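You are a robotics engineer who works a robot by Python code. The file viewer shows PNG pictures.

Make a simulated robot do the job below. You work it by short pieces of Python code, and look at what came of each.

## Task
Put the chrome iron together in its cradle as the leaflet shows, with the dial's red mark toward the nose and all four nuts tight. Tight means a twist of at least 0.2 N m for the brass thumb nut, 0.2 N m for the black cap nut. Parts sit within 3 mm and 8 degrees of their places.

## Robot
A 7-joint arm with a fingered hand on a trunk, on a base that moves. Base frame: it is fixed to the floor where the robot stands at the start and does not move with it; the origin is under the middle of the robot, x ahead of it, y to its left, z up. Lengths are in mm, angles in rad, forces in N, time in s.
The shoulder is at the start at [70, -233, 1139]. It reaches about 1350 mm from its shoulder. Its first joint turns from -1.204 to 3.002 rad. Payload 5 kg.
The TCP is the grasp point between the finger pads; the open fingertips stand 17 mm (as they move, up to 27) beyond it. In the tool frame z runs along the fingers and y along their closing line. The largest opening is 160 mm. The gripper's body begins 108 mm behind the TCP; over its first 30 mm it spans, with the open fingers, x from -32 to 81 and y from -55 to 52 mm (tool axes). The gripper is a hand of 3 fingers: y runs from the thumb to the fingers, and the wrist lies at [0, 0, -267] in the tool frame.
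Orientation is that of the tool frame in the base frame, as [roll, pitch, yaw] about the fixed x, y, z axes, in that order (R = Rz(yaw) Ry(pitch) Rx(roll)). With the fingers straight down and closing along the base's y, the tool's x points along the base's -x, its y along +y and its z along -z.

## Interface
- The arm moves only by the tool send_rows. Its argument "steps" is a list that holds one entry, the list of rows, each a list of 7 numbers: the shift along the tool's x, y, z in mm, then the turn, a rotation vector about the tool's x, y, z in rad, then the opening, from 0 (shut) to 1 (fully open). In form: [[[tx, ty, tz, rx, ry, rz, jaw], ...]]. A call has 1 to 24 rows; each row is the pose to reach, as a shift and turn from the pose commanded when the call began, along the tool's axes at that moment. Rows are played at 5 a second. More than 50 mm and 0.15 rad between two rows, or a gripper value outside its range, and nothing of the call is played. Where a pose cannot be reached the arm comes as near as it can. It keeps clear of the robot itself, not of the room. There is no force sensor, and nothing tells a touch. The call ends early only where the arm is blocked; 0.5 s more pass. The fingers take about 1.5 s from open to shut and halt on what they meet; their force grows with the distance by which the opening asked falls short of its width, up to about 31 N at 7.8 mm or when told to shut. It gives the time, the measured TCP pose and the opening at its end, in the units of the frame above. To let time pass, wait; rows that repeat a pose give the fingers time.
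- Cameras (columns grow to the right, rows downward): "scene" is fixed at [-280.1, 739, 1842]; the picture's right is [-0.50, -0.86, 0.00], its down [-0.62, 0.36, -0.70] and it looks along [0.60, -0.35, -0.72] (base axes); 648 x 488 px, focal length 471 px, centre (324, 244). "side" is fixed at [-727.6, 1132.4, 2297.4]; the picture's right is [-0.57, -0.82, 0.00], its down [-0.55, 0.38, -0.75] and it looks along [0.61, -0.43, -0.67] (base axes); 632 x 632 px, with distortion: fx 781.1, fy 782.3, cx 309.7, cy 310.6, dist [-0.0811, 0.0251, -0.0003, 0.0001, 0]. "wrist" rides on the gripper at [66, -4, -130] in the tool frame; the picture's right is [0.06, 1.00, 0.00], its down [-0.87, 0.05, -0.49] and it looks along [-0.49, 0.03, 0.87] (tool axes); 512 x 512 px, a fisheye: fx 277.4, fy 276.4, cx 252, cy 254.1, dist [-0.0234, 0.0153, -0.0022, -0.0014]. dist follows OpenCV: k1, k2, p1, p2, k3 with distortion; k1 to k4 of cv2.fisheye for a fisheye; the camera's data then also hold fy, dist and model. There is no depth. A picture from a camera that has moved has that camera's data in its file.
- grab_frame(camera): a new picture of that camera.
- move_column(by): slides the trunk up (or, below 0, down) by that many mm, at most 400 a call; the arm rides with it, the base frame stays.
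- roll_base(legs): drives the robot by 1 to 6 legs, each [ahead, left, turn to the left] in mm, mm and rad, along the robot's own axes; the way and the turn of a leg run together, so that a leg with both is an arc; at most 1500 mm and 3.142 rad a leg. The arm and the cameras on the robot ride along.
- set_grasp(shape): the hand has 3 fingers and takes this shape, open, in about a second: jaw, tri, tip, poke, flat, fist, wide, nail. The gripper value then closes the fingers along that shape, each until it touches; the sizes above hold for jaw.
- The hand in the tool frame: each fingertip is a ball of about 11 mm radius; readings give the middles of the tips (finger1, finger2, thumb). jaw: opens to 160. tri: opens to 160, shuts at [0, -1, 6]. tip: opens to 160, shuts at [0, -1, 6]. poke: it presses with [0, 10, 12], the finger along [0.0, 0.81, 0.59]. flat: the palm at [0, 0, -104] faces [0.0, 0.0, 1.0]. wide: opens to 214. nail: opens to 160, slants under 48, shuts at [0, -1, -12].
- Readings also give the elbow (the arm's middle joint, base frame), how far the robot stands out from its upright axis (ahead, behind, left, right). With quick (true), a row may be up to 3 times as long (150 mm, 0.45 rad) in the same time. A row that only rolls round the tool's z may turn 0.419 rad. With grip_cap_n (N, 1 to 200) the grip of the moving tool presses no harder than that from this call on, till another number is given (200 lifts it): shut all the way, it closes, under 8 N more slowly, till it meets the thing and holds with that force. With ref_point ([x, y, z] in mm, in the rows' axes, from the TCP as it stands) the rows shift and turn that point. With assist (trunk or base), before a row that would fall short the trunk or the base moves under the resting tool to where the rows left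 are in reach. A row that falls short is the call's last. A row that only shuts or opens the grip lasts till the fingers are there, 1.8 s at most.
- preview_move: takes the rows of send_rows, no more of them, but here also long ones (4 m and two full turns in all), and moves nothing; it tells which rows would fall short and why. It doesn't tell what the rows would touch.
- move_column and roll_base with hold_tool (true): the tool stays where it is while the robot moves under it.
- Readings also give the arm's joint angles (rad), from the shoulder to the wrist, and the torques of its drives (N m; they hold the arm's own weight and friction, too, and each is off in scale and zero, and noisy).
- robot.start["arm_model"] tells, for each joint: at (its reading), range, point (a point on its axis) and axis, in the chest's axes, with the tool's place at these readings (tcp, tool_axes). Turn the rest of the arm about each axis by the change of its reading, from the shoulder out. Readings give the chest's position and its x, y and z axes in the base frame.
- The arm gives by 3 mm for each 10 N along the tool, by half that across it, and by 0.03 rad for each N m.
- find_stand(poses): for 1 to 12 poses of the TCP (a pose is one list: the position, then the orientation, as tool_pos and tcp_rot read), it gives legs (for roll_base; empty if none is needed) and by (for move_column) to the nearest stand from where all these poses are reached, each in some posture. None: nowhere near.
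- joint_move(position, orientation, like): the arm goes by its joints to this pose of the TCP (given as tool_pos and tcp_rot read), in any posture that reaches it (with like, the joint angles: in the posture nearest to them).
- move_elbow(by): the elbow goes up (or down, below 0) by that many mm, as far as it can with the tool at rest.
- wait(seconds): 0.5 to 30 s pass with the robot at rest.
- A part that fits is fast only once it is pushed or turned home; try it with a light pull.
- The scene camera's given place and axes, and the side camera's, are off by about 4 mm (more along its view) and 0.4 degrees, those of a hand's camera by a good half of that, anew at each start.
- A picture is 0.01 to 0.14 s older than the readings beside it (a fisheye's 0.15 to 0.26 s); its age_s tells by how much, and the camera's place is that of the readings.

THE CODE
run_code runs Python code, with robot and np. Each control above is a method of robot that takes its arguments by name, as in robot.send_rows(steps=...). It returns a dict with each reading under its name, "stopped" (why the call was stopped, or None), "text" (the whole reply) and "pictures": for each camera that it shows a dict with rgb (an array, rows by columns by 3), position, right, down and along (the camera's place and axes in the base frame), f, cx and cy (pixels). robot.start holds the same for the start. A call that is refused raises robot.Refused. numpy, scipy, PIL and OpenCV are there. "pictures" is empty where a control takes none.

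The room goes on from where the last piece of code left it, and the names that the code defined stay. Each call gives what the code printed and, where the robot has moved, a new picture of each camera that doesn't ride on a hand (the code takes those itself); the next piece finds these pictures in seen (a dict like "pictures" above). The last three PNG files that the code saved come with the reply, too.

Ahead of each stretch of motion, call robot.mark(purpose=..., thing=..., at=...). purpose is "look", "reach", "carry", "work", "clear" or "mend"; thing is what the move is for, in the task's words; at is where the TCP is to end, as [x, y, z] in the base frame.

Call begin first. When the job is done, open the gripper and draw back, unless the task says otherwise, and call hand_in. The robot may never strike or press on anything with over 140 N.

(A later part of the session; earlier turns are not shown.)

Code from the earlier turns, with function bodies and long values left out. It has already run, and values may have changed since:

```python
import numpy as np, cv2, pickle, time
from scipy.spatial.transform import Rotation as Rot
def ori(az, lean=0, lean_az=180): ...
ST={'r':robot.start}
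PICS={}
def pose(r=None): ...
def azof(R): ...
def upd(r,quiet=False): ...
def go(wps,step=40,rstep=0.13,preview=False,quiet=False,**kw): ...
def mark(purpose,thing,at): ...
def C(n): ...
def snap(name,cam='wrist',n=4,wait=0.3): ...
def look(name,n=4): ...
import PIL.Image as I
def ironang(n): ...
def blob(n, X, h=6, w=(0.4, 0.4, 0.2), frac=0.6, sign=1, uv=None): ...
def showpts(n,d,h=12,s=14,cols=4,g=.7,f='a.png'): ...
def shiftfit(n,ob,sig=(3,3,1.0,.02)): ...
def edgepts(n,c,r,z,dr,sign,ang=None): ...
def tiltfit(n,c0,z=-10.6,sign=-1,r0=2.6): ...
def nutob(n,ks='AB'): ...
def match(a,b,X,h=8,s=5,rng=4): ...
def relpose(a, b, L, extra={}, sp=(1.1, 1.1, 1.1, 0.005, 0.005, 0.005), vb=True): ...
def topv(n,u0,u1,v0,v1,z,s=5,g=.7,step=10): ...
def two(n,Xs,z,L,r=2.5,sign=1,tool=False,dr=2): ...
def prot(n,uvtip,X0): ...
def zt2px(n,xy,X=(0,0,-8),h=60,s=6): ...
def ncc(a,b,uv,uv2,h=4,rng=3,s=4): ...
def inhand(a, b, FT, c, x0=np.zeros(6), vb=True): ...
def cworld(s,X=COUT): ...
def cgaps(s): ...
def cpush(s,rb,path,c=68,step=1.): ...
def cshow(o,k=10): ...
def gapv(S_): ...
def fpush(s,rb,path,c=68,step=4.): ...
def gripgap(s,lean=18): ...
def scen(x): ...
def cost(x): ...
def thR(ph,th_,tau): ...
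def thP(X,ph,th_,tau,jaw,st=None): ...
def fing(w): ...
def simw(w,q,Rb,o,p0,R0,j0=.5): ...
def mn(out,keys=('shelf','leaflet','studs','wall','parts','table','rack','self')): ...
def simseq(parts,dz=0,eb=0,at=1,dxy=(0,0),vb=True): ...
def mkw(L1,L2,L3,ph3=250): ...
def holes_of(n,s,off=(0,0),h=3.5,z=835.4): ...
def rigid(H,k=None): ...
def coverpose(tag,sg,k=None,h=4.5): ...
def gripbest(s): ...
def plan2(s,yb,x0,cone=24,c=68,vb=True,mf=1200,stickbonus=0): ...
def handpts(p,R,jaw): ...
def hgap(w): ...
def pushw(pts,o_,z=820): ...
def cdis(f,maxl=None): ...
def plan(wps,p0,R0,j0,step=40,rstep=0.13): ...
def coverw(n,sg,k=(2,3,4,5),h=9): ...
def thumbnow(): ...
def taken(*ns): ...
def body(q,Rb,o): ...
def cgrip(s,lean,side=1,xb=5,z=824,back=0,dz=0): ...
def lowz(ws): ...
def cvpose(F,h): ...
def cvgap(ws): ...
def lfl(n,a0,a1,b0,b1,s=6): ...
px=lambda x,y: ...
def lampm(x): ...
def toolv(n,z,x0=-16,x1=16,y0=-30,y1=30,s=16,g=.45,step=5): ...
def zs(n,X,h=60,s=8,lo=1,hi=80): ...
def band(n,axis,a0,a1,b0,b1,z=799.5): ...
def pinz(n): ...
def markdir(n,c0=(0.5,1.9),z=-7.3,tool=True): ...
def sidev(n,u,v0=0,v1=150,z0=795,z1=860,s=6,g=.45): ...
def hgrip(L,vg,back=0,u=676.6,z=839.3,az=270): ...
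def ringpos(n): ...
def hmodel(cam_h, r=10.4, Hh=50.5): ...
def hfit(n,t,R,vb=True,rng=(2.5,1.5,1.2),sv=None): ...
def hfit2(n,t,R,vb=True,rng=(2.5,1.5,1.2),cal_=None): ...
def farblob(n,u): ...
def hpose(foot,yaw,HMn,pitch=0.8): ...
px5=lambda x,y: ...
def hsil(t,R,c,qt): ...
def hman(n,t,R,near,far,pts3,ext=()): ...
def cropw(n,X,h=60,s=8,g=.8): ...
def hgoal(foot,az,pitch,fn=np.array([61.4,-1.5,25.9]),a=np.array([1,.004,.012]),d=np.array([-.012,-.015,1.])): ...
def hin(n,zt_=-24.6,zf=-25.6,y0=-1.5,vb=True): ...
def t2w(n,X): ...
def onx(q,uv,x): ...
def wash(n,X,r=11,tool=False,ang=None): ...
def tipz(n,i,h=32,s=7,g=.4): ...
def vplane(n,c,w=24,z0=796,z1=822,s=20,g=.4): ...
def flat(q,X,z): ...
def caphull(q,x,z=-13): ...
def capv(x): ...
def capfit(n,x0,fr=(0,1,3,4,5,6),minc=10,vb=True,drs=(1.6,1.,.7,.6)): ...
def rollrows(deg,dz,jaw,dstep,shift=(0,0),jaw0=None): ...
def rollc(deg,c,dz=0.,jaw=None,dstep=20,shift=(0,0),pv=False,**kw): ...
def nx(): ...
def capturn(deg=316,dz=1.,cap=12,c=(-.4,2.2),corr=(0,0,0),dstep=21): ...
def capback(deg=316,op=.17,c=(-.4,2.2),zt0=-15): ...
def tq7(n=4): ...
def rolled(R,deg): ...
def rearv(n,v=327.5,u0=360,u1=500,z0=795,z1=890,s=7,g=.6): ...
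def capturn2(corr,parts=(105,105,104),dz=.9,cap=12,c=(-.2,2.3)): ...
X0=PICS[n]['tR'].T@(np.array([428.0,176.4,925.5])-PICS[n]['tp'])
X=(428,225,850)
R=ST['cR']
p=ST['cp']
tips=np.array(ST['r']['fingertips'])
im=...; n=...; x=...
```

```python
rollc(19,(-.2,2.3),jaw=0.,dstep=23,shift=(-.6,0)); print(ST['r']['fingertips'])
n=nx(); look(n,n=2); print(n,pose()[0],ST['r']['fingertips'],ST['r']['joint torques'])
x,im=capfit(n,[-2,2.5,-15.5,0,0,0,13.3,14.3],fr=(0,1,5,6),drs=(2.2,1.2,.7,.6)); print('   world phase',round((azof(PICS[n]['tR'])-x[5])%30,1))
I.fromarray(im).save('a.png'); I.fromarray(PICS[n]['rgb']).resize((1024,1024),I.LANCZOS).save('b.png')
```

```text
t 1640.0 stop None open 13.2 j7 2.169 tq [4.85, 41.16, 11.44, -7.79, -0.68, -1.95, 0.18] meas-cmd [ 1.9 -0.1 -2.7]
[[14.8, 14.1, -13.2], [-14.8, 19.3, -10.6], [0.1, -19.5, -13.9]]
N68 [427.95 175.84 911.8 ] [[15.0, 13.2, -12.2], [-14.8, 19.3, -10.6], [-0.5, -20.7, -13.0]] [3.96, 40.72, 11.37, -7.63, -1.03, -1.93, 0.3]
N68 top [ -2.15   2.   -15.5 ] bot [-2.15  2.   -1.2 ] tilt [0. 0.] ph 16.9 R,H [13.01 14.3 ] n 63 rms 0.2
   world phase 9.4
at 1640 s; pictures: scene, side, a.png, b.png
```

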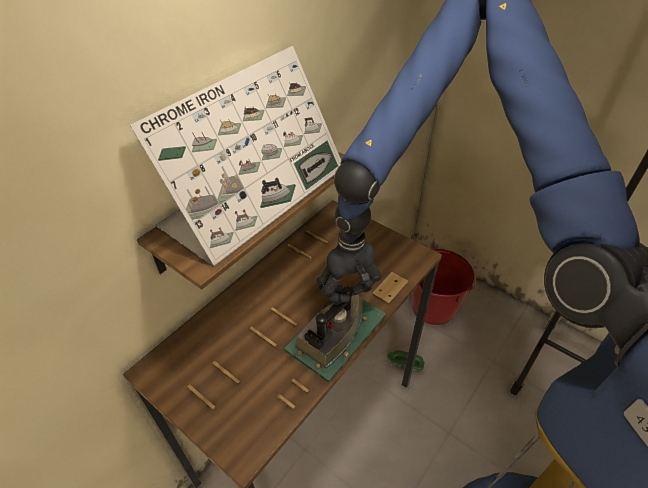

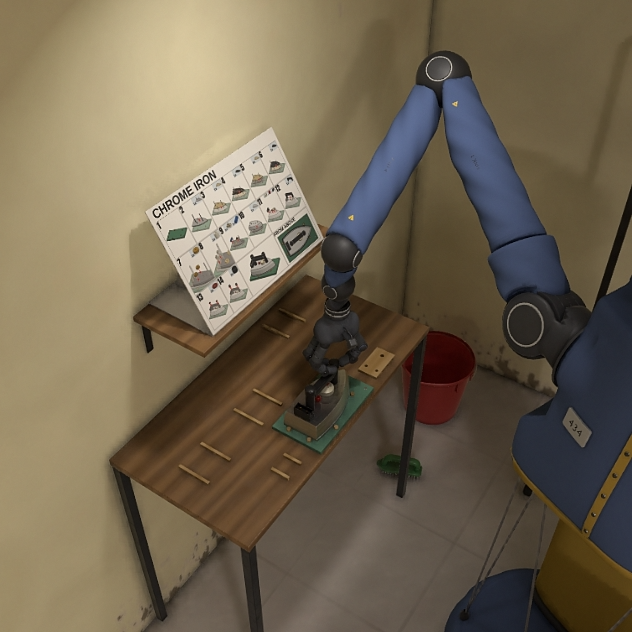

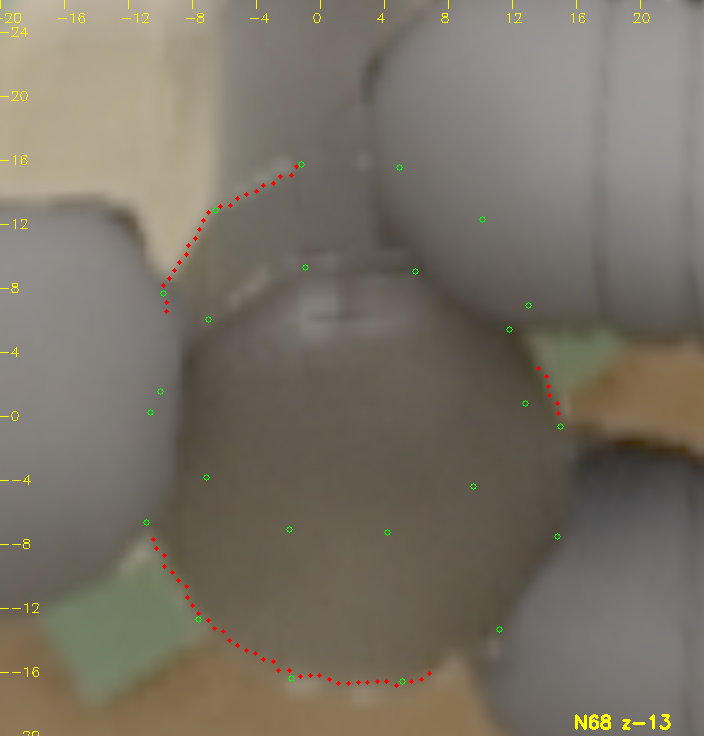

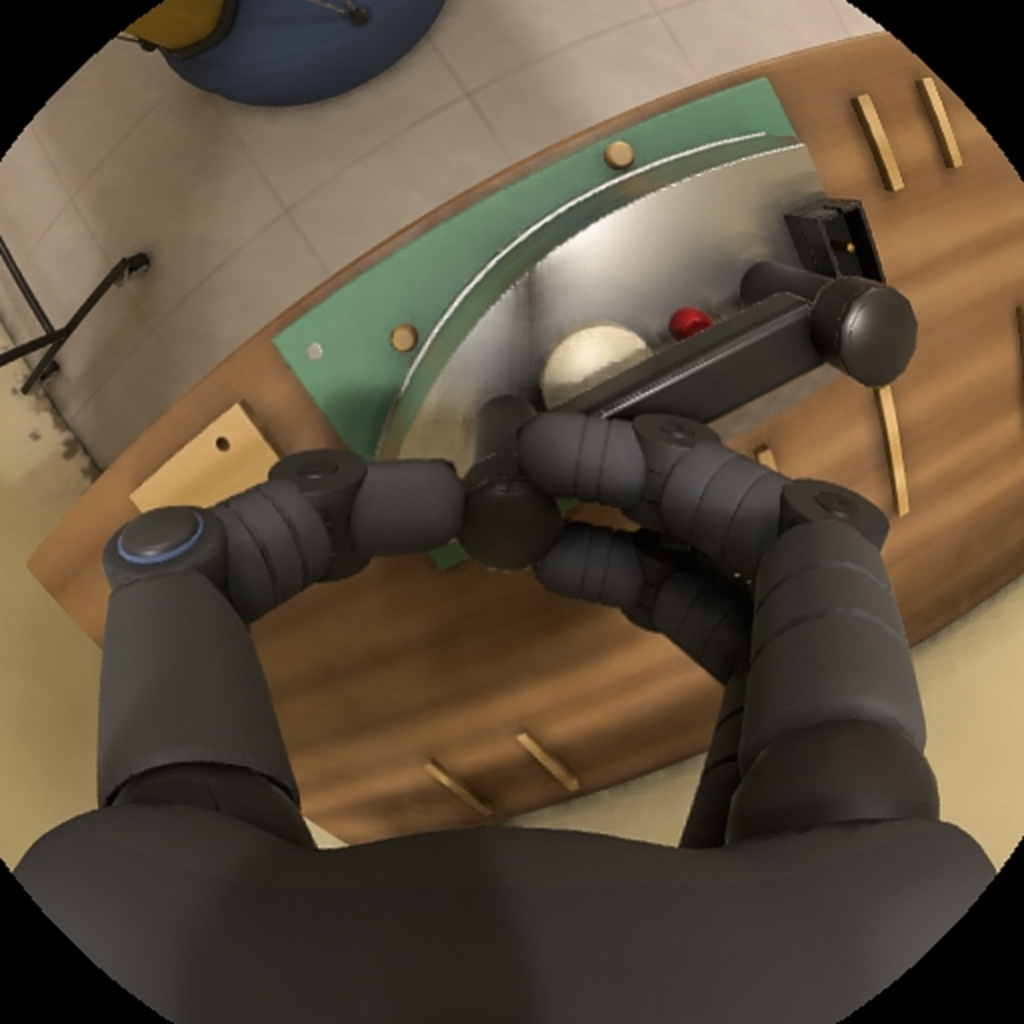

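```python
mark('clear','front black cap nut',(428,175,941))
go([(ST['cp'],ST['cR'],.18)],quiet=True)
print(pose()[0],ST['r']['fingertips'],ST['r']['joint torques'])
tq=np.array(ST['r']['joint torques'])
if abs(tq[4])<.8 and abs(tq[5])<.8:
    mark('reach','rear black cap nut',(429,285,910))
    R1=ori(310); tgt=np.array([429.,282.5,0])-R1@np.array([2,2.3,0]); tgt[2]=940; c=tgt-np.array([3,0,-2.5])
    p=ST['cp'].copy()
    go([(p+[0,0,30],ori(154),.18,16),(c,R1,.18)],rstep=.147,quiet=True)
    n=nx(); look(n); print(n,pose()[0],ST['cp'],ST['r']['joint angles'],ST['r']['joint torques'])
    X0=PICS[n]['tR'].T@(np.array([429,282.5,925.8])-PICS[n]['tp'])
    x,im=capfit(n,[X0[0],X0[1],X0[2],0,0,0,13.3,14.3],fr=(0,1,5,6),drs=(3,2.2,1.2,.7,.5)); print('   world phase',round((azof(PICS[n]['tR'])-x[5])%30,1),t2w(n,x[:3]))
    I.fromarray(im).save('a.png'); I.fromarray(PICS[n]['rgb']).resize((1024,1024),I.LANCZOS).save('b.png')
```

```text
[428.93 175.04 912.3 ] [[14.8, 25.5, -11.5], [-15.2, 24.5, -10.5], [0.1, -26.9, -13.2]] [3.83, 36.87, 10.89, -2.51, 0.09, -0.04, 0.19]
N69 [429.82 284.63 940.5 ] [426.48 285.51 942.5 ] [0.12, 2.162, -0.564, 2.356, -0.88, 0.143, -0.487] [12.81, 38.51, 11.79, -4.56, -0.05, -0.13, 0.15]
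N69 top [ 2.6   1.35 14.7 ] bot [ 2.6   1.35 29.  ] tilt [0. 0.] ph 17.2 R,H [13.34 14.3 ] n 91 rms 0.2
   world phase 23.0 [430.51 281.75 925.81]
at 1647 s; pictures: scene, side, a.png, b.png
```

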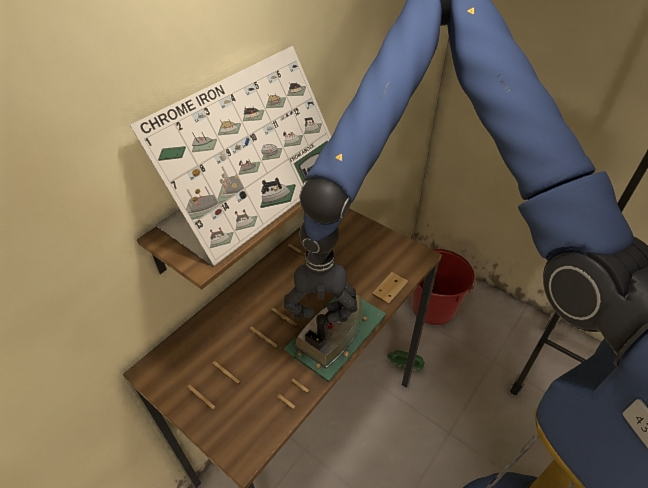

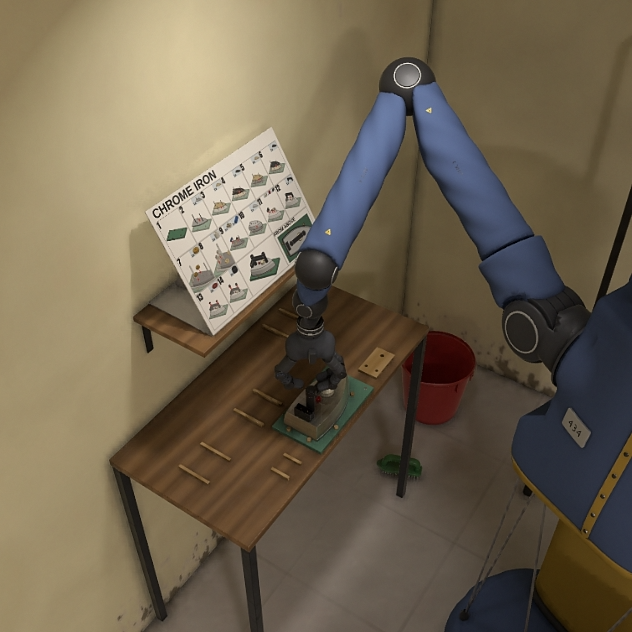

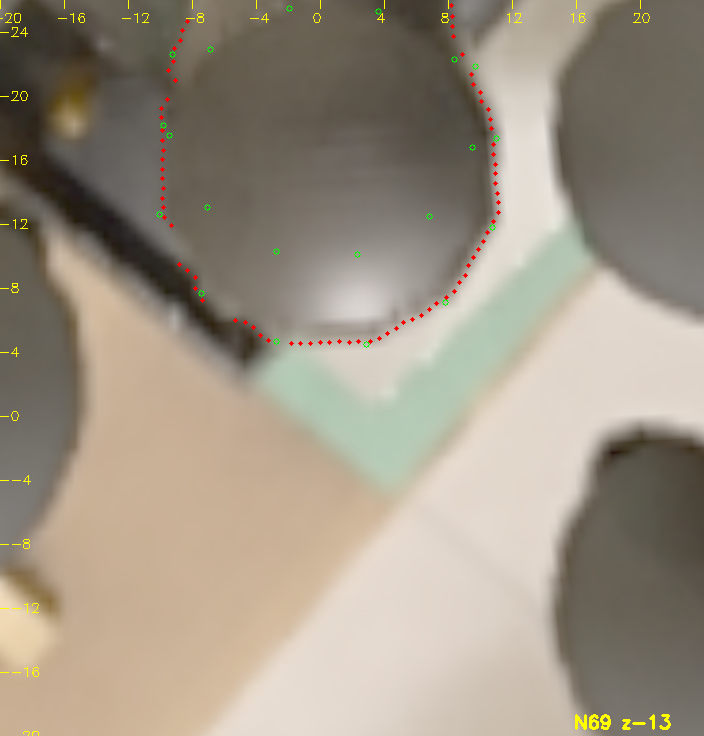

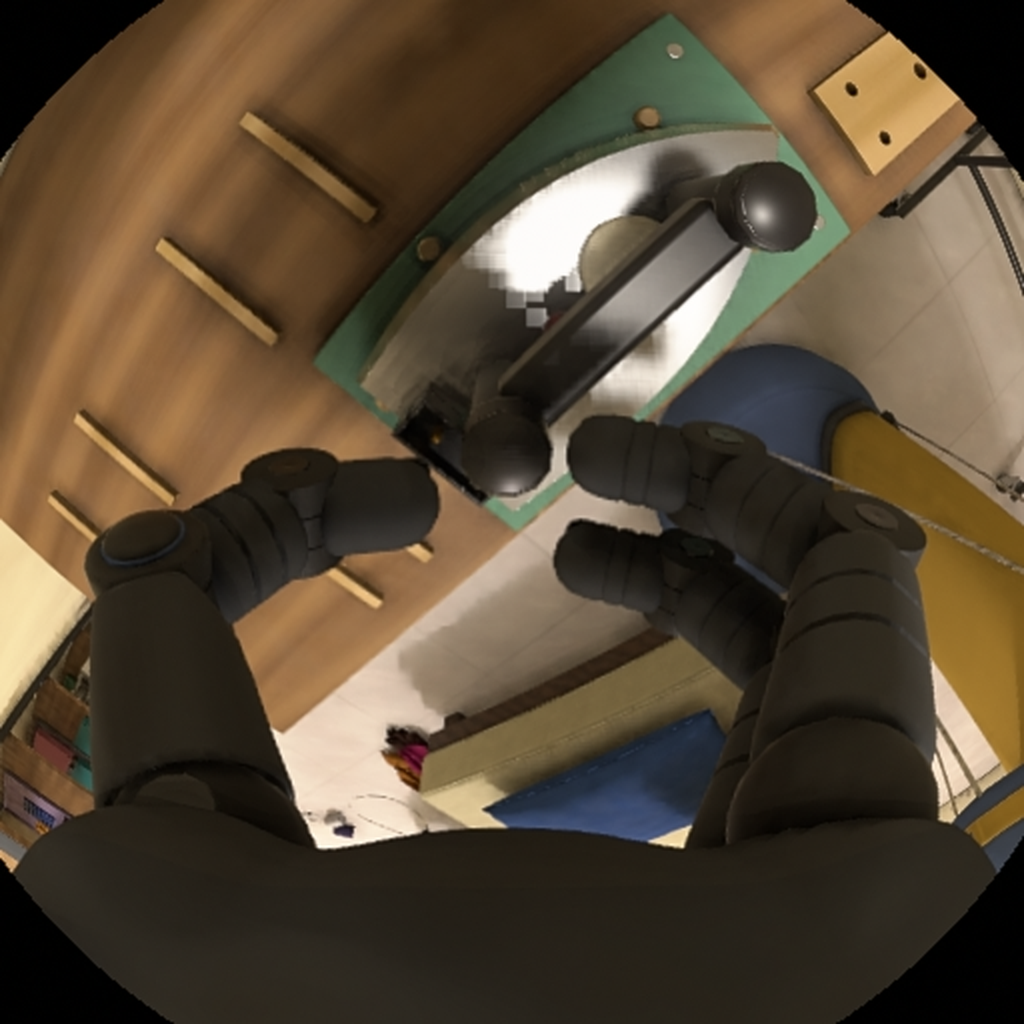

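```python
R=ST['cR']; p=ST['cp']+R@np.array([.8,-.9,30.0])
go([(p,R,.18,14)],quiet=True)
n=nx(); look(n); print(n,pose()[0],ST['cp'],ST['r']['fingertips'],ST['r']['joint torques'])
x,im=capfit(n,[2,2.4,-15.5,0,0,0,13.3,14.3],fr=(0,1,2,5),drs=(2.6,2.2,1.2,.7,.6)); print('   world phase',round((azof(PICS[n]['tR'])-x[5])%30,1),t2w(n,x[:3]))
I.fromarray(im).save('a.png'); I.fromarray(PICS[n]['rgb']).resize((1024,1024),I.LANCZOS).save('b.png')
```

```text
N70 [428.55 284.69 910.9 ] [427.68 285.48 912.5 ] [[14.8, 25.5, -11.5], [-15.2, 24.5, -10.5], [0.1, -26.9, -13.2]] [13.62, 39.24, 11.77, -3.83, 0.0, -0.08, 0.11]
N70 top [  3.83   1.24 -17.7 ] bot [ 3.83  1.24 -3.4 ] tilt [0. 0.] ph 6.5 R,H [13.3 14.3] n 127 rms 0.24
   world phase 3.7 [430.01 280.94 928.6 ]
at 1649 s; pictures: scene, side, a.png, b.png
```

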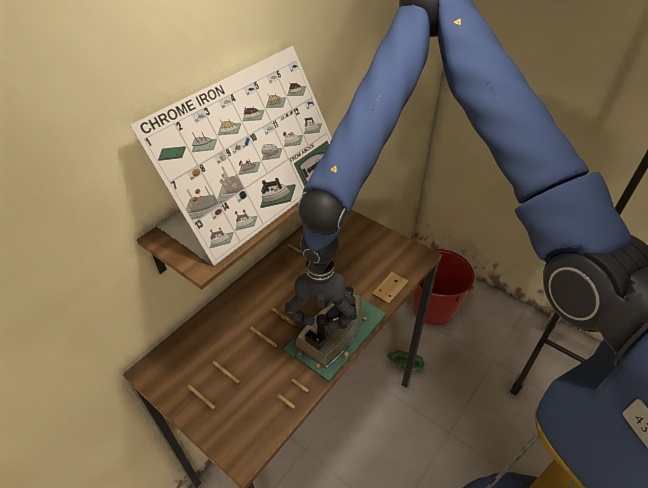

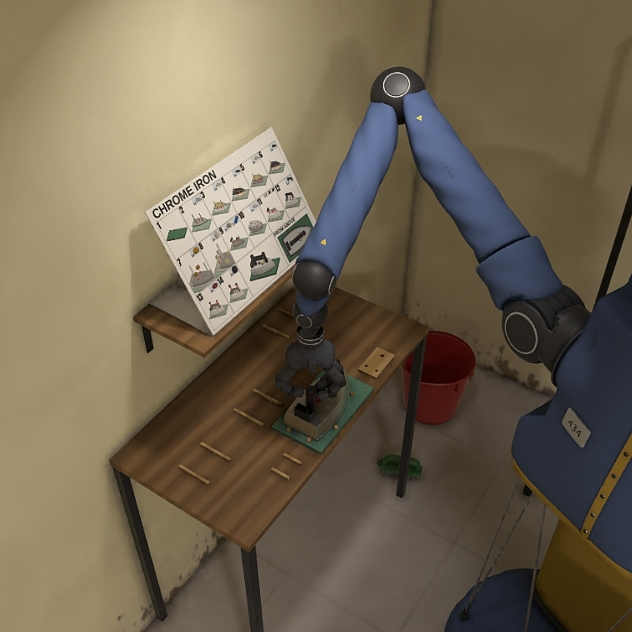

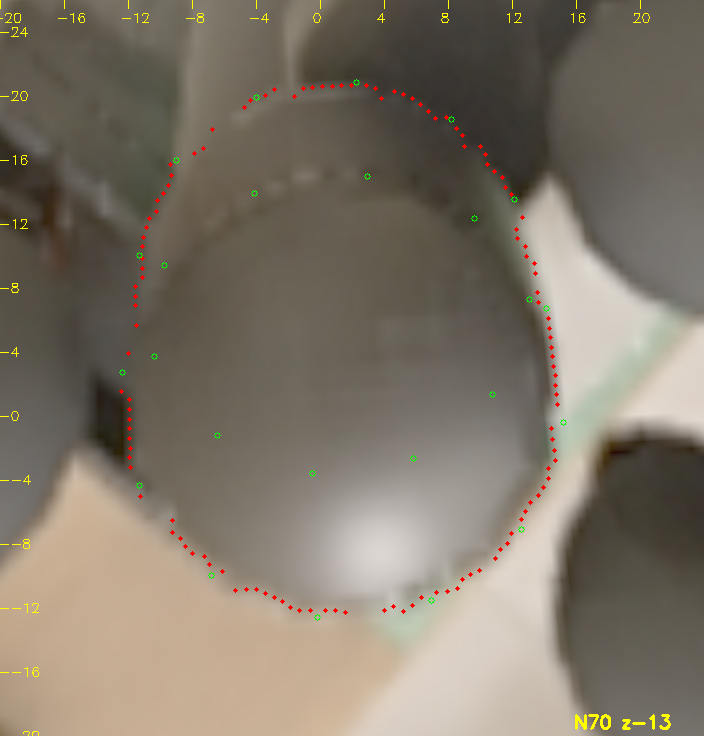

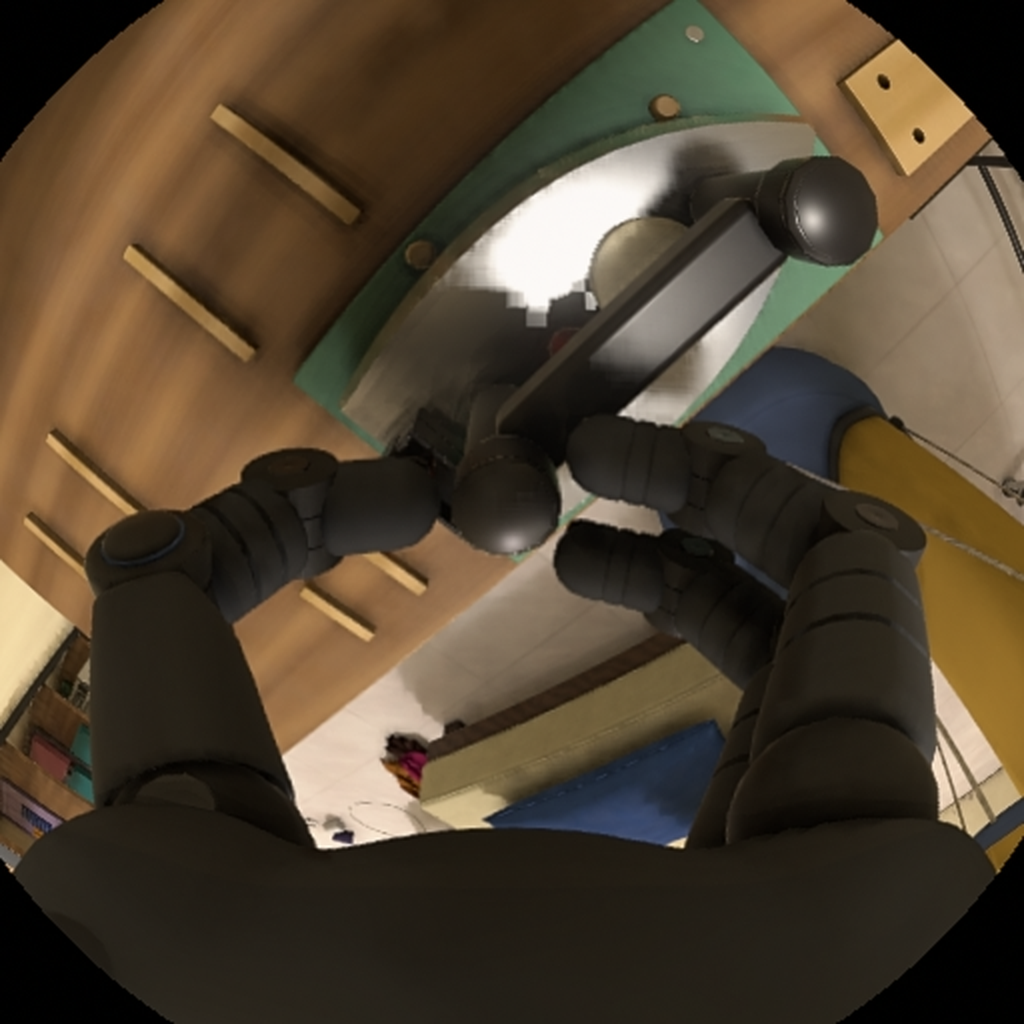

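```python
x,im=capfit('N70',[2.5,1.3,-15.2,0,0,0,13.3,14.3],fr=(0,1,5,6),drs=(1.2,.7,.5))
mark('work','rear black cap nut',(431,281,910.5))
R=ST['cR']; p=ST['cp']+R@np.array([x[0]-2.0,x[1]-2.3,0])
go([(p,R,0.),(p,R,0.)],quiet=True,grip_cap_n=14)
tips=np.array(ST['r']['fingertips']); print(tips.tolist(),ST['r']['opening'],ST['r']['joint torques'],pose()[0])
if tips[0,1]>13 and tips[1,1]>12 and tips[:,2].min()>-15.5:
    c=np.array([1.0,2.3,0]); rows=[[0,0,0,0,0,np.radians(23*k),0.] for k in (1,2,3,4)]+[[0,0,0,0,0,np.radians(92),.18]]
    r=robot.send_rows(steps=[rows],ref_point=c.tolist(),grip_cap_n=22); upd(r,True)
    R0=ST['cR']; X=ST['cp']+R0@c; R1=R0@Rot.from_rotvec([0,0,np.radians(92)]).as_matrix(); ST['cp'],ST['cR'],ST['jaw']=X-R1@c,R1,.18
    print(r['stopped'],r['fingertips'],r['joint torques'])
    n=nx(); look(n); print(n,pose()[0],azof(pose()[1]),ST['r']['fingertips'],ST['r']['joint torques'])
    x,im=capfit(n,[1,2.4,-15.5,0,0,0,13.3,14.3],fr=(0,1,5,6),drs=(3,2.2,1.2,.7,.6)); print('   world phase',round((azof(PICS[n]['tR'])-x[5])%30,1),t2w(n,x[:3]))
    I.fromarray(im).save('a.png'); I.fromarray(PICS[n]['rgb']).resize((1024,1024),I.LANCZOS).save('b.png')
```

```text
N70 top [  2.49   1.33 -15.2 ] bot [ 2.49  1.33 -0.9 ] tilt [0. 0.] ph 5.9 R,H [13.61 14.3 ] n 117 rms 0.21
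[[14.5, 19.4, -11.3], [-15.9, 16.6, -10.9], [-0.6, -21.9, -12.4]] 17.2 [13.13, 39.88, 12.98, -3.47, 0.37, -0.53, 0.11] [429.6  284.61 911.4 ]
None [[15.1, 27.0, -12.0], [-15.0, 25.0, -12.3], [0.1, -27.7, -12.5]] [11.59, 39.63, 12.32, -4.01, 0.0, 0.0, 0.19]
N71 [432.8  282.08 910.2 ] 218.30697568398787 [[15.4, 24.8, -11.9], [-15.0, 25.0, -12.3], [0.0, -25.8, -12.8]] [12.32, 40.37, 12.37, -3.18, -0.09, -0.14, 0.18]
N71 top [  3.18   2.98 -15.5 ] bot [ 3.18  2.98 -1.2 ] tilt [0. 0.] ph 10.1 R,H [13.33 14.3 ] n 109 rms 0.23
   world phase 28.3 [428.44 282.38 925.7 ]
at 1652 s; pictures: scene, side, a.png, b.png
```

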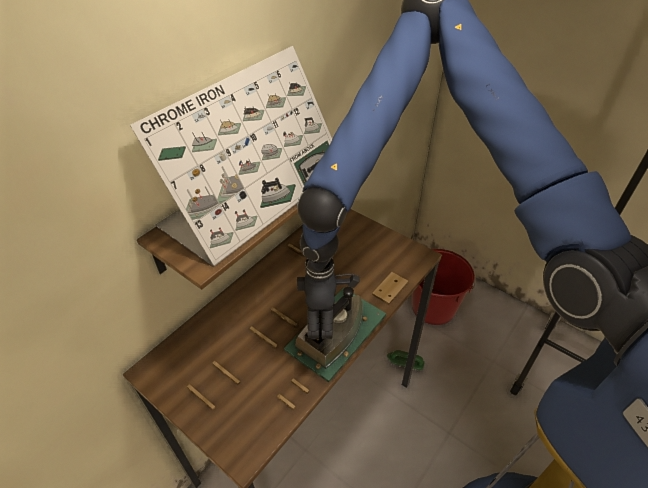

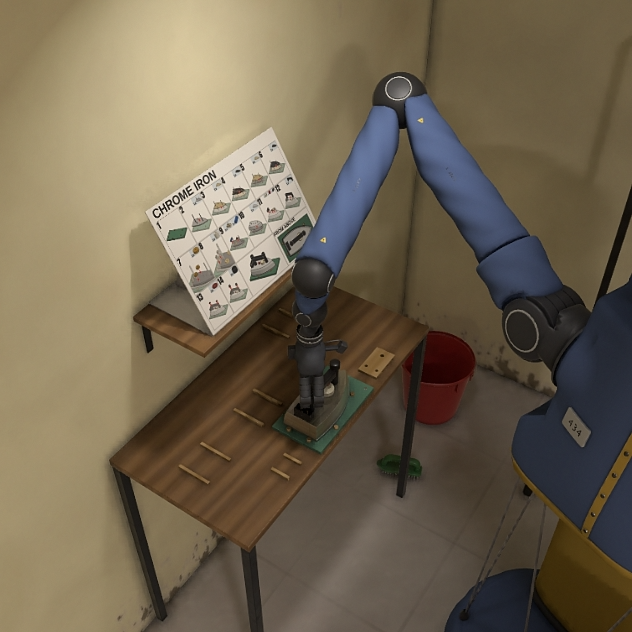

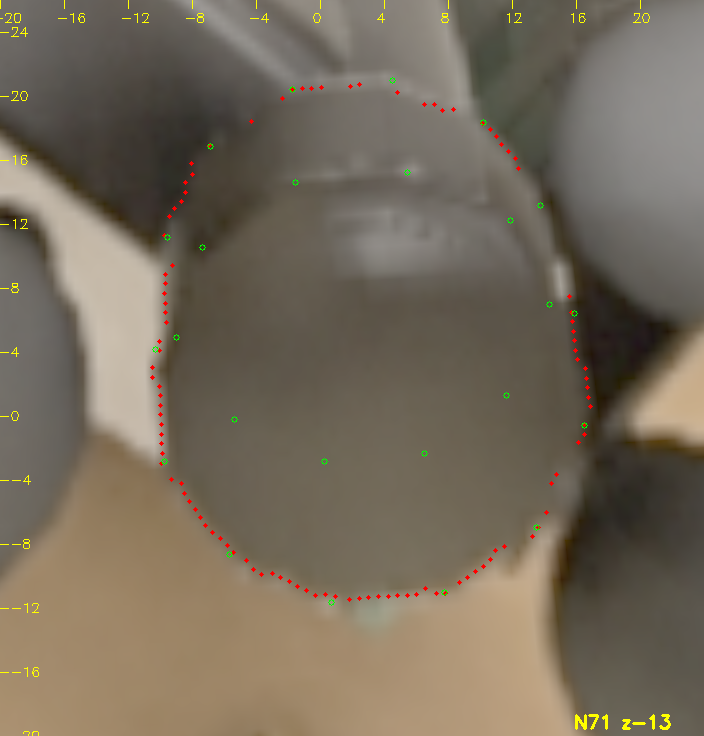

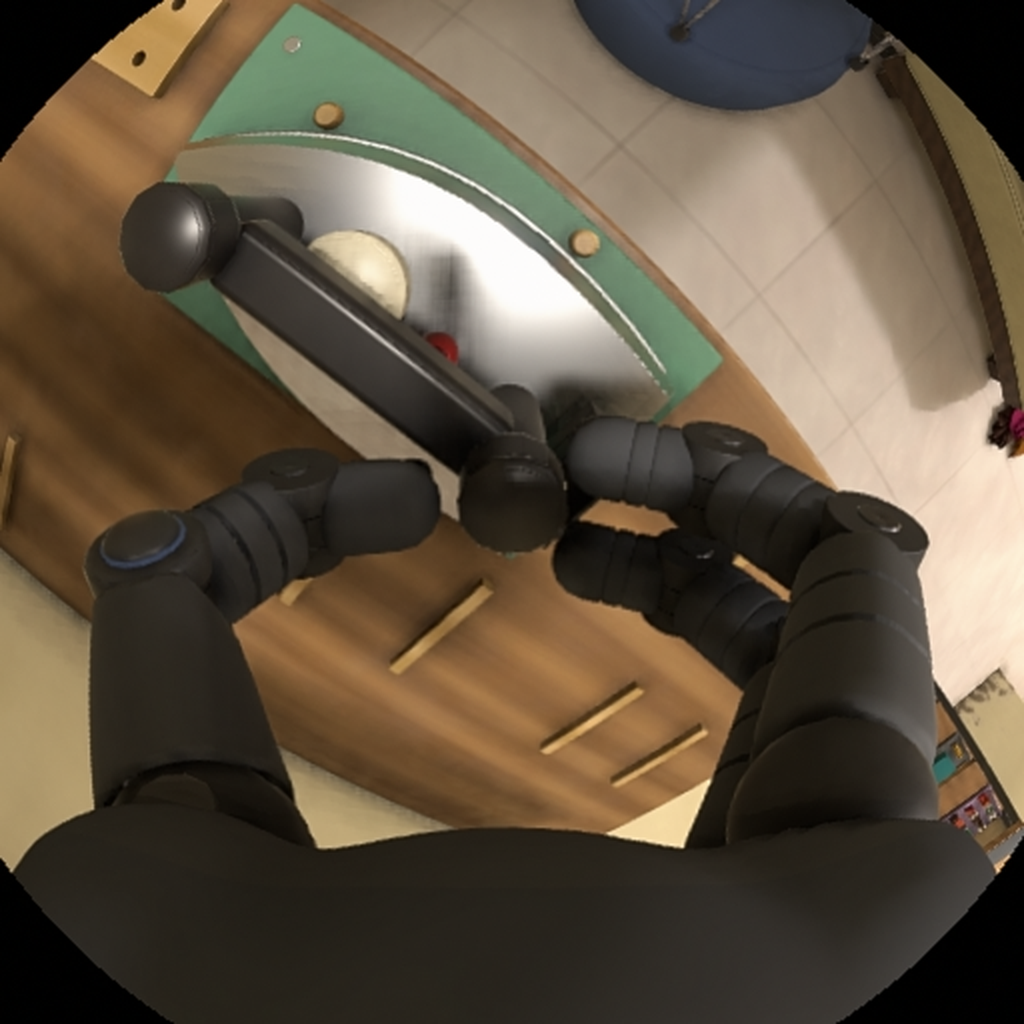

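```python
snap('N72',wait=0,n=12)
ims=[]
for m in ('N45','N72'):
    x,im=capfit(m,[2,2.4,-15.8,0,0,0,13.3,14.3],fr=(0,1,5,6),drs=(2.2,1.2,.7,.5,.4)); W=t2w(m,x[:3]); print('   world phase',round((azof(PICS[m]['tR'])-x[5])%30,1),W)
    ims.append(topv(m,W[0]-22,W[0]+18,W[1]-22,W[1]+18,W[2],s=17,g=.4)[:678,:678])
I.fromarray(np.hstack(ims)).save('a.png')
```

```text
N45 top [  1.44   2.18 -15.8 ] bot [ 1.44  2.18 -1.5 ] tilt [0. 0.] ph 13.1 R,H [13.44 14.3 ] n 106 rms 0.15
   world phase 22.2 [427.62 281.33 926.49]
N72 top [  3.28   2.91 -15.8 ] bot [ 3.28  2.91 -1.5 ] tilt [0. 0.] ph 10.1 R,H [13.25 14.3 ] n 94 rms 0.16
   world phase 28.2 [428.4  282.27 926.  ]
at 1652 s; pictures: a.png
```

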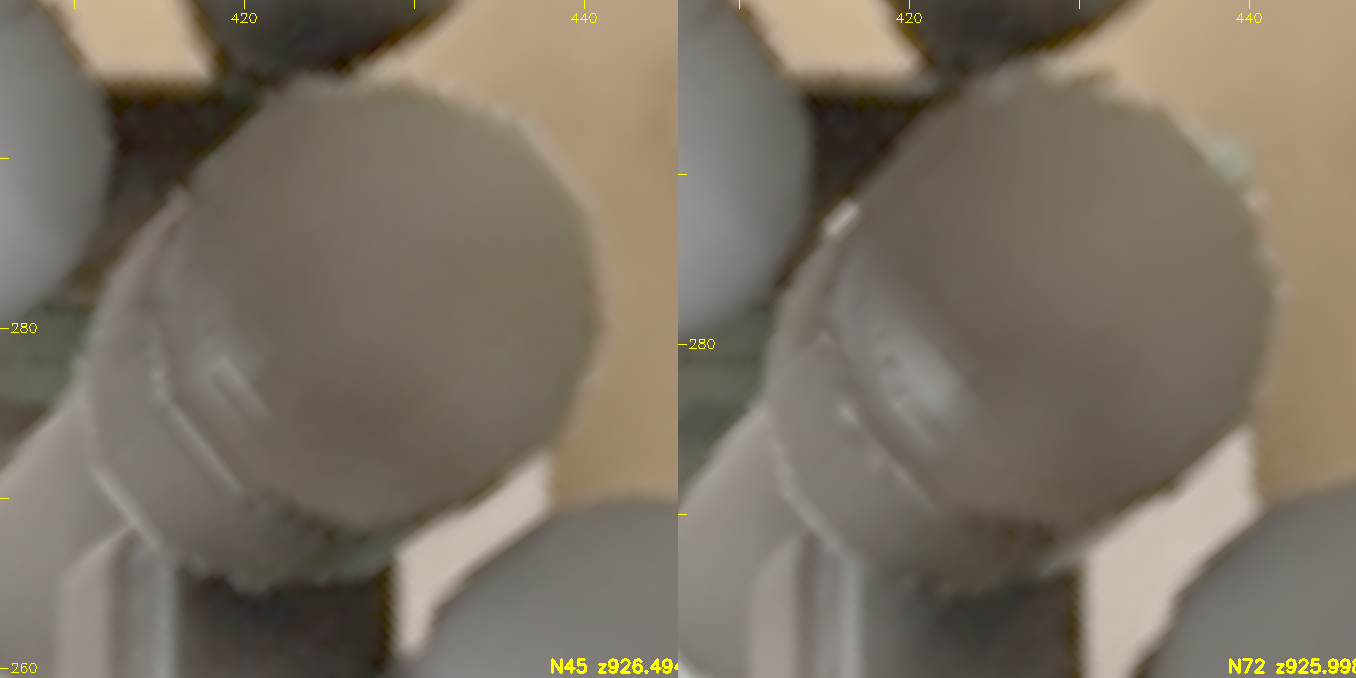

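```python
def stroke(x,cap=22,parts=(46,23),off=2.0,dz=0.):
    R=ST['cR']; p=ST['cp']+R@np.array([x[0]-off,x[1]-2.3,dz])
    go([(p,R,0.),(p,R,0.)],quiet=True,grip_cap_n=14)
    tips=np.array(ST['r']['fingertips']); print(tips.tolist(),ST['r']['opening'],ST['r']['joint torques'],pose()[0])
    if not(tips[0,1]>13 and tips[1,1]>12 and tips[:,2].min()>-15.5): print('bad grip'); return
    c=np.array([1.0,2.3,0])
    rollc(parts[0],c[:2],jaw=0.,dstep=23,grip_cap_n=cap); tips=np.array(ST['r']['fingertips']); print('   ',tips.tolist())
    d=parts[1] if tips[:2,1].min()>9 else 0
    k=int(np.ceil(d/23)); rows=[[0,0,0,0,0,np.radians(d*i/k),0.] for i in range(1,k+1)]+[[0,0,0,0,0,np.radians(d),.18]]
    r=robot.send_rows(steps=[rows],ref_point=c.tolist()); upd(r,True)
    R0=ST['cR']; X=ST['cp']+R0@c; R1=R0@Rot.from_rotvec([0,0,np.radians(d)]).as_matrix(); ST['cp'],ST['cR'],ST['jaw']=X-R1@c,R1,.18
    print(r['stopped'],r['fingertips'],r['joint torques'])
def phs(z0=-15.6,x0=(2,2.4)):
    n=nx()
    while n in PICS: n=nx()
    look(n,n=8); x,im=capfit(n,[x0[0],x0[1],z0,0,0,0,13.3,14.3],fr=(0,1,5,6),drs=(3,2.2,1.2,.7,.5)); W=t2w(n,x[:3]); print('   az',round(azof(PICS[n]['tR']),1),'world phase',round((azof(PICS[n]['tR'])-x[5])%30,1),W,pose()[0],ST['r']['joint torques']); return n,x,im,W
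rollc(-69,(2.4,2.6),jaw=.18,dstep=23)
n,x,im,W=phs()
I.fromarray(im).save('a.png')
```

```text
t 1653.2 stop None open 29.9 j7 -0.101 tq [14.22, 39.74, 11.61, -3.77, 0.14, -0.03, 0.12] meas-cmd [ 2.2 -0.3 -1.3]
N73 top [  3.84   2.91 -15.6 ] bot [ 3.84  2.91 -1.3 ] tilt [0. 0.] ph 14.4 R,H [13.51 14.3 ] n 111 rms 0.19
   az 287.1 world phase 2.7 [428.47 281.04 926.69] [430.09 285.6  911.1 ] [12.63, 39.37, 11.7, -3.64, 0.01, 0.02, 0.2]
at 1654 s; pictures: scene, side, a.png
```

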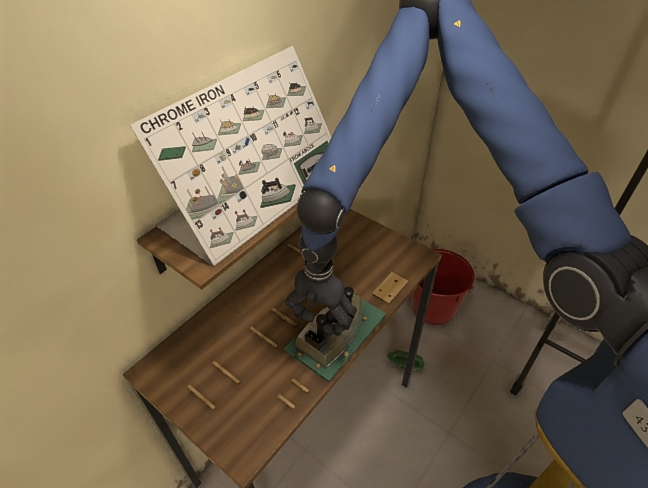

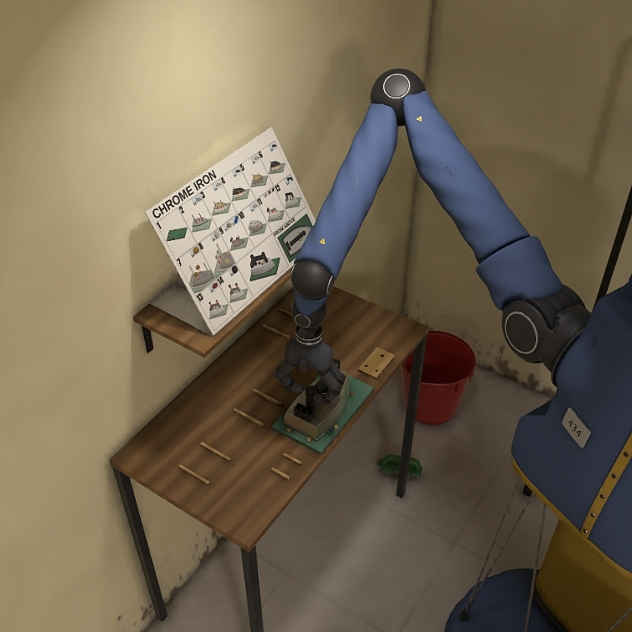

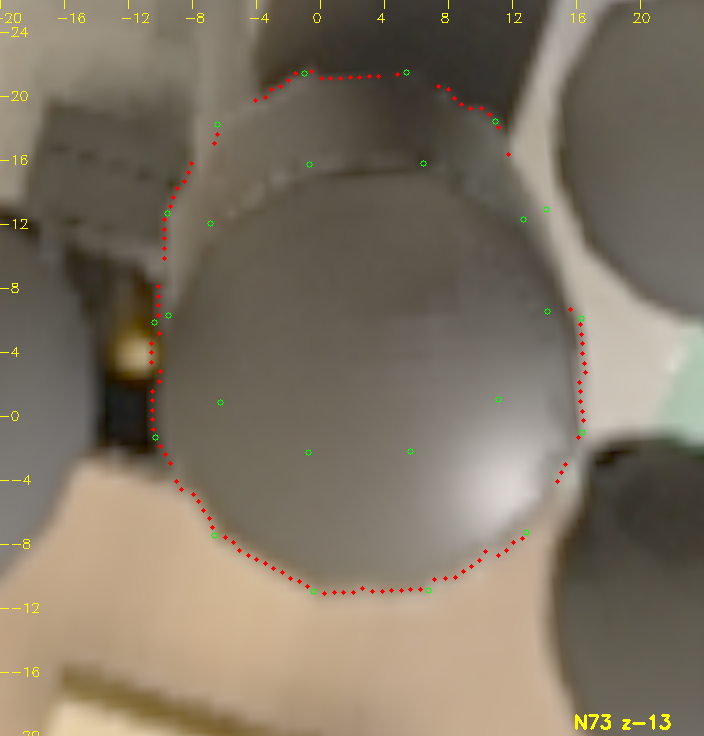

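```python
stroke(x,off=2.3)
n,x,im,W=phs()
ims=[topv('N72',406.4,446.4,260.3,300.3,926,s=17,g=.4)[:678,:678],topv(n,W[0]-22,W[0]+18,W[1]-22,W[1]+18,W[2],s=17,g=.4)[:678,:678]]
I.fromarray(np.hstack(ims)).save('a.png'); I.fromarray(im).save('c.png'); I.fromarray(PICS[n]['rgb']).resize((1024,1024),I.LANCZOS).save('b.png')
```

```text
[[15.4, 18.7, -10.5], [-15.1, 16.8, -11.9], [-0.3, -23.1, -12.3]] 18.1 [13.21, 39.87, 13.49, -3.93, 0.18, -0.36, 0.25] [428.76 284.4  910.7 ]
t 1655.6 stop None open 13.1 j7 0.684 tq [17.17, 39.65, 19.31, -8.1, 4.04, -2.09, 0.45] meas-cmd [ 0.6 -3.9 -3.1]
    [[15.7, 13.2, -12.7], [-15.9, 19.0, -12.7], [-0.8, -19.0, -14.6]]
None [[15.0, 25.0, -11.7], [-14.7, 26.6, -11.4], [-0.1, -26.9, -13.1]] [12.25, 39.68, 12.28, -3.37, 0.01, -0.15, 0.2]
N74 top [  1.9    2.54 -15.6 ] bot [ 1.9   2.54 -1.3 ] tilt [0. 0.] ph 6.1 R,H [13.38 14.3 ] n 113 rms 0.22
   az 218.2 world phase 2.1 [427.47 281.6  926.09] [430.58 280.79 910.5 ] [11.91, 40.22, 11.82, -3.53, 0.09, -0.07, 0.16]
at 1658 s; pictures: scene, side, a.png, c.png, b.png
```

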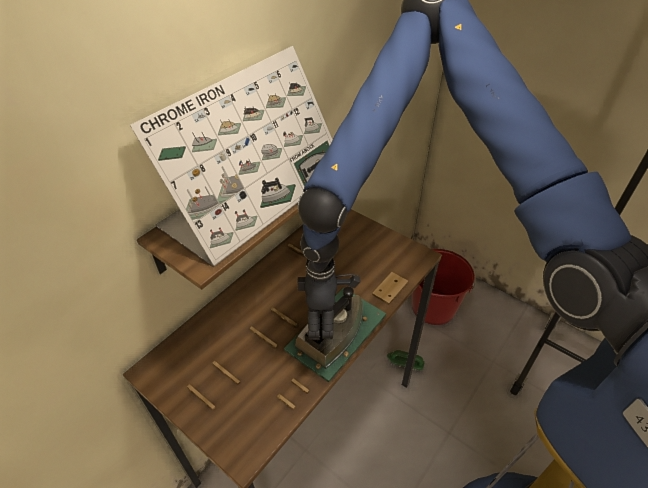

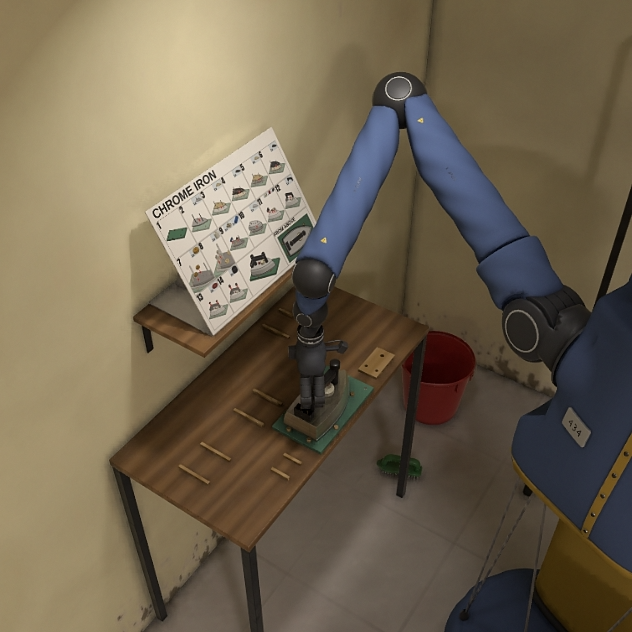

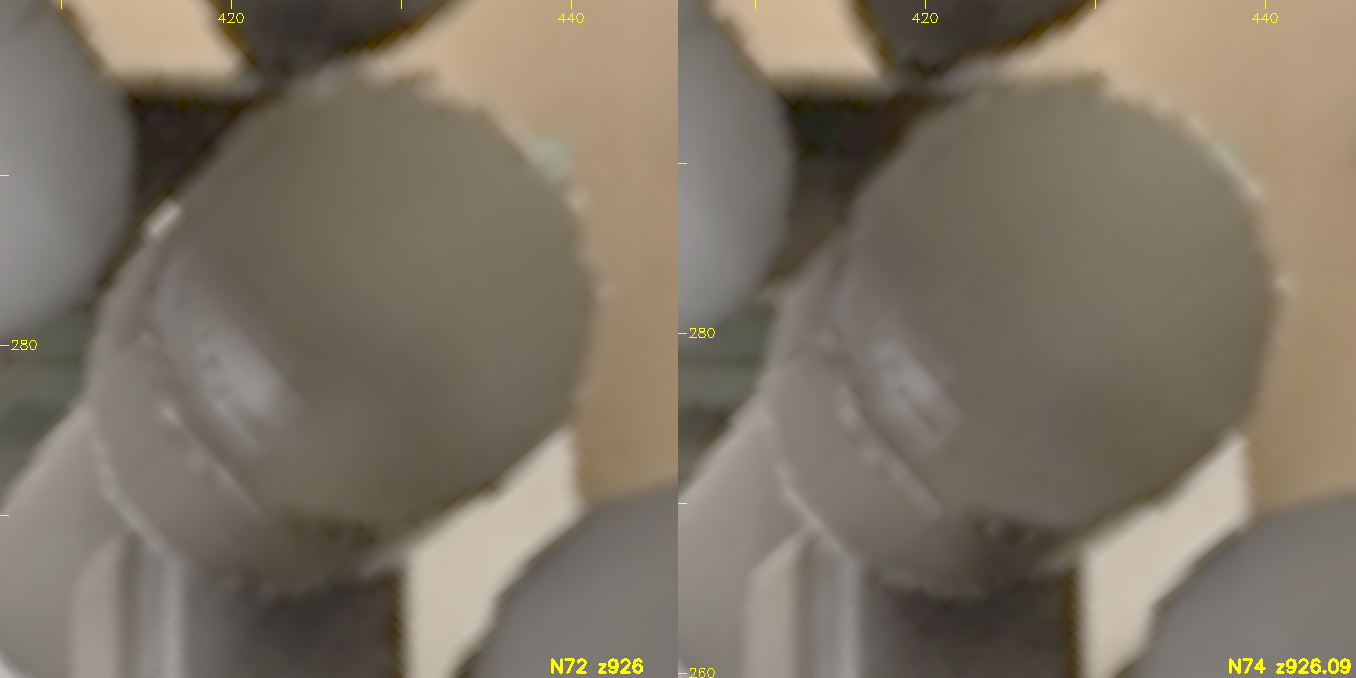

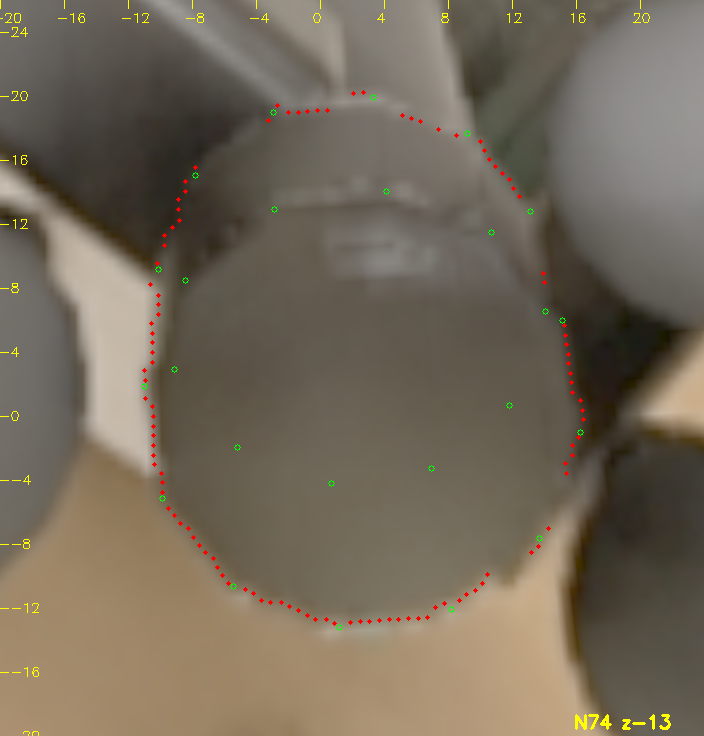

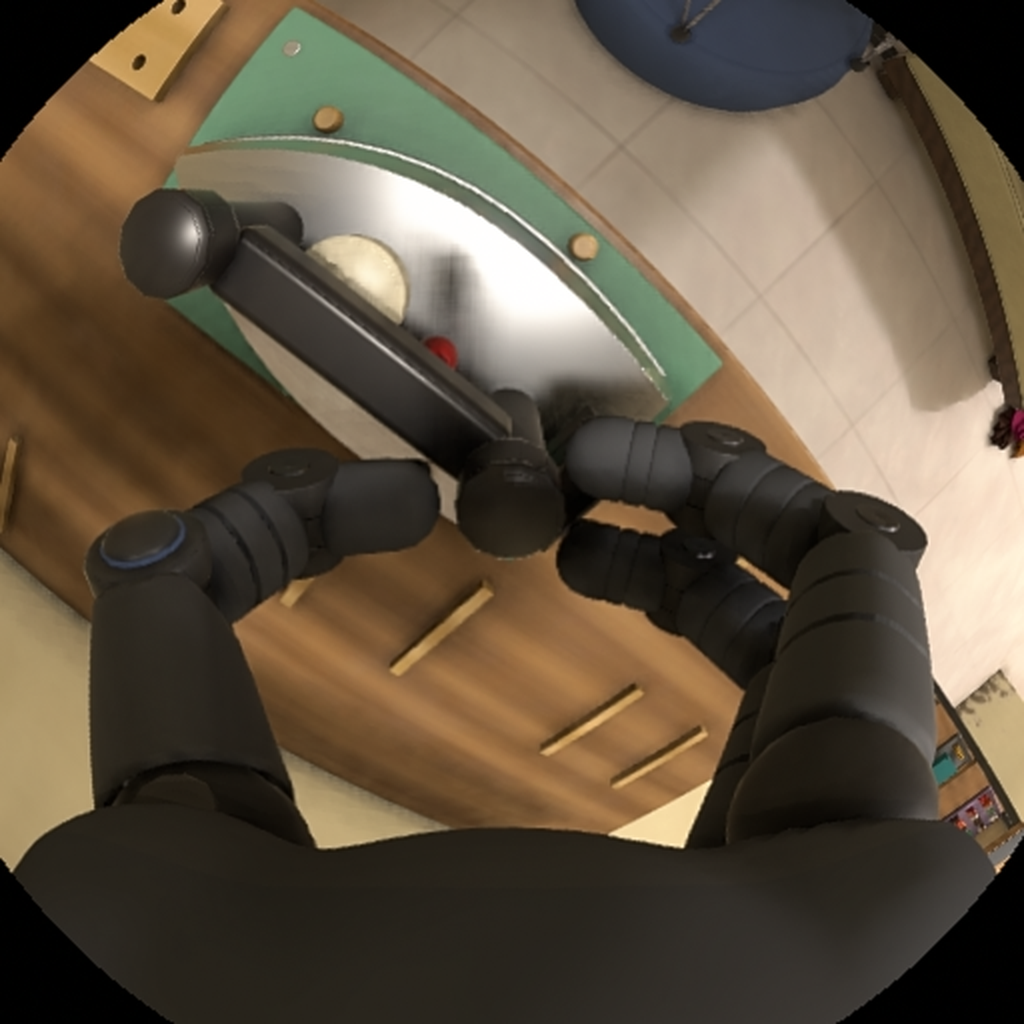

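```python
mark('reach','front black cap nut',(429.5,179,910.5))
R1=ori(287); tgt=np.array([428.3,176.2,0])-R1@np.array([2.3,2.3,0]); tgt[2]=940; c=tgt-np.array([2.5,0,-3.])
p=ST['cp'].copy()
go([(p+[0,0,30],ori(226),.18,16),(c,R1,.18)],rstep=.147,quiet=True)
n,x,im,W=phs(z0=pose()[0][2]-925.6)
I.fromarray(im).save('a.png'); I.fromarray(PICS[n]['rgb']).resize((1024,1024),I.LANCZOS).save('b.png')
```

```text
N75 top [ 0.77  2.79 15.1 ] bot [ 0.77  2.79 29.4 ] tilt [0. 0.] ph 7.5 R,H [11.65 14.3 ] n 45 rms 0.21
   az 287.2 world phase 9.8 [427.01 178.09 925.3 ] [429.43 179.67 940.4 ] [4.06, 36.42, 10.38, -4.49, -0.13, -0.1, 0.25]
at 1661 s; pictures: scene, side, a.png, b.png
```

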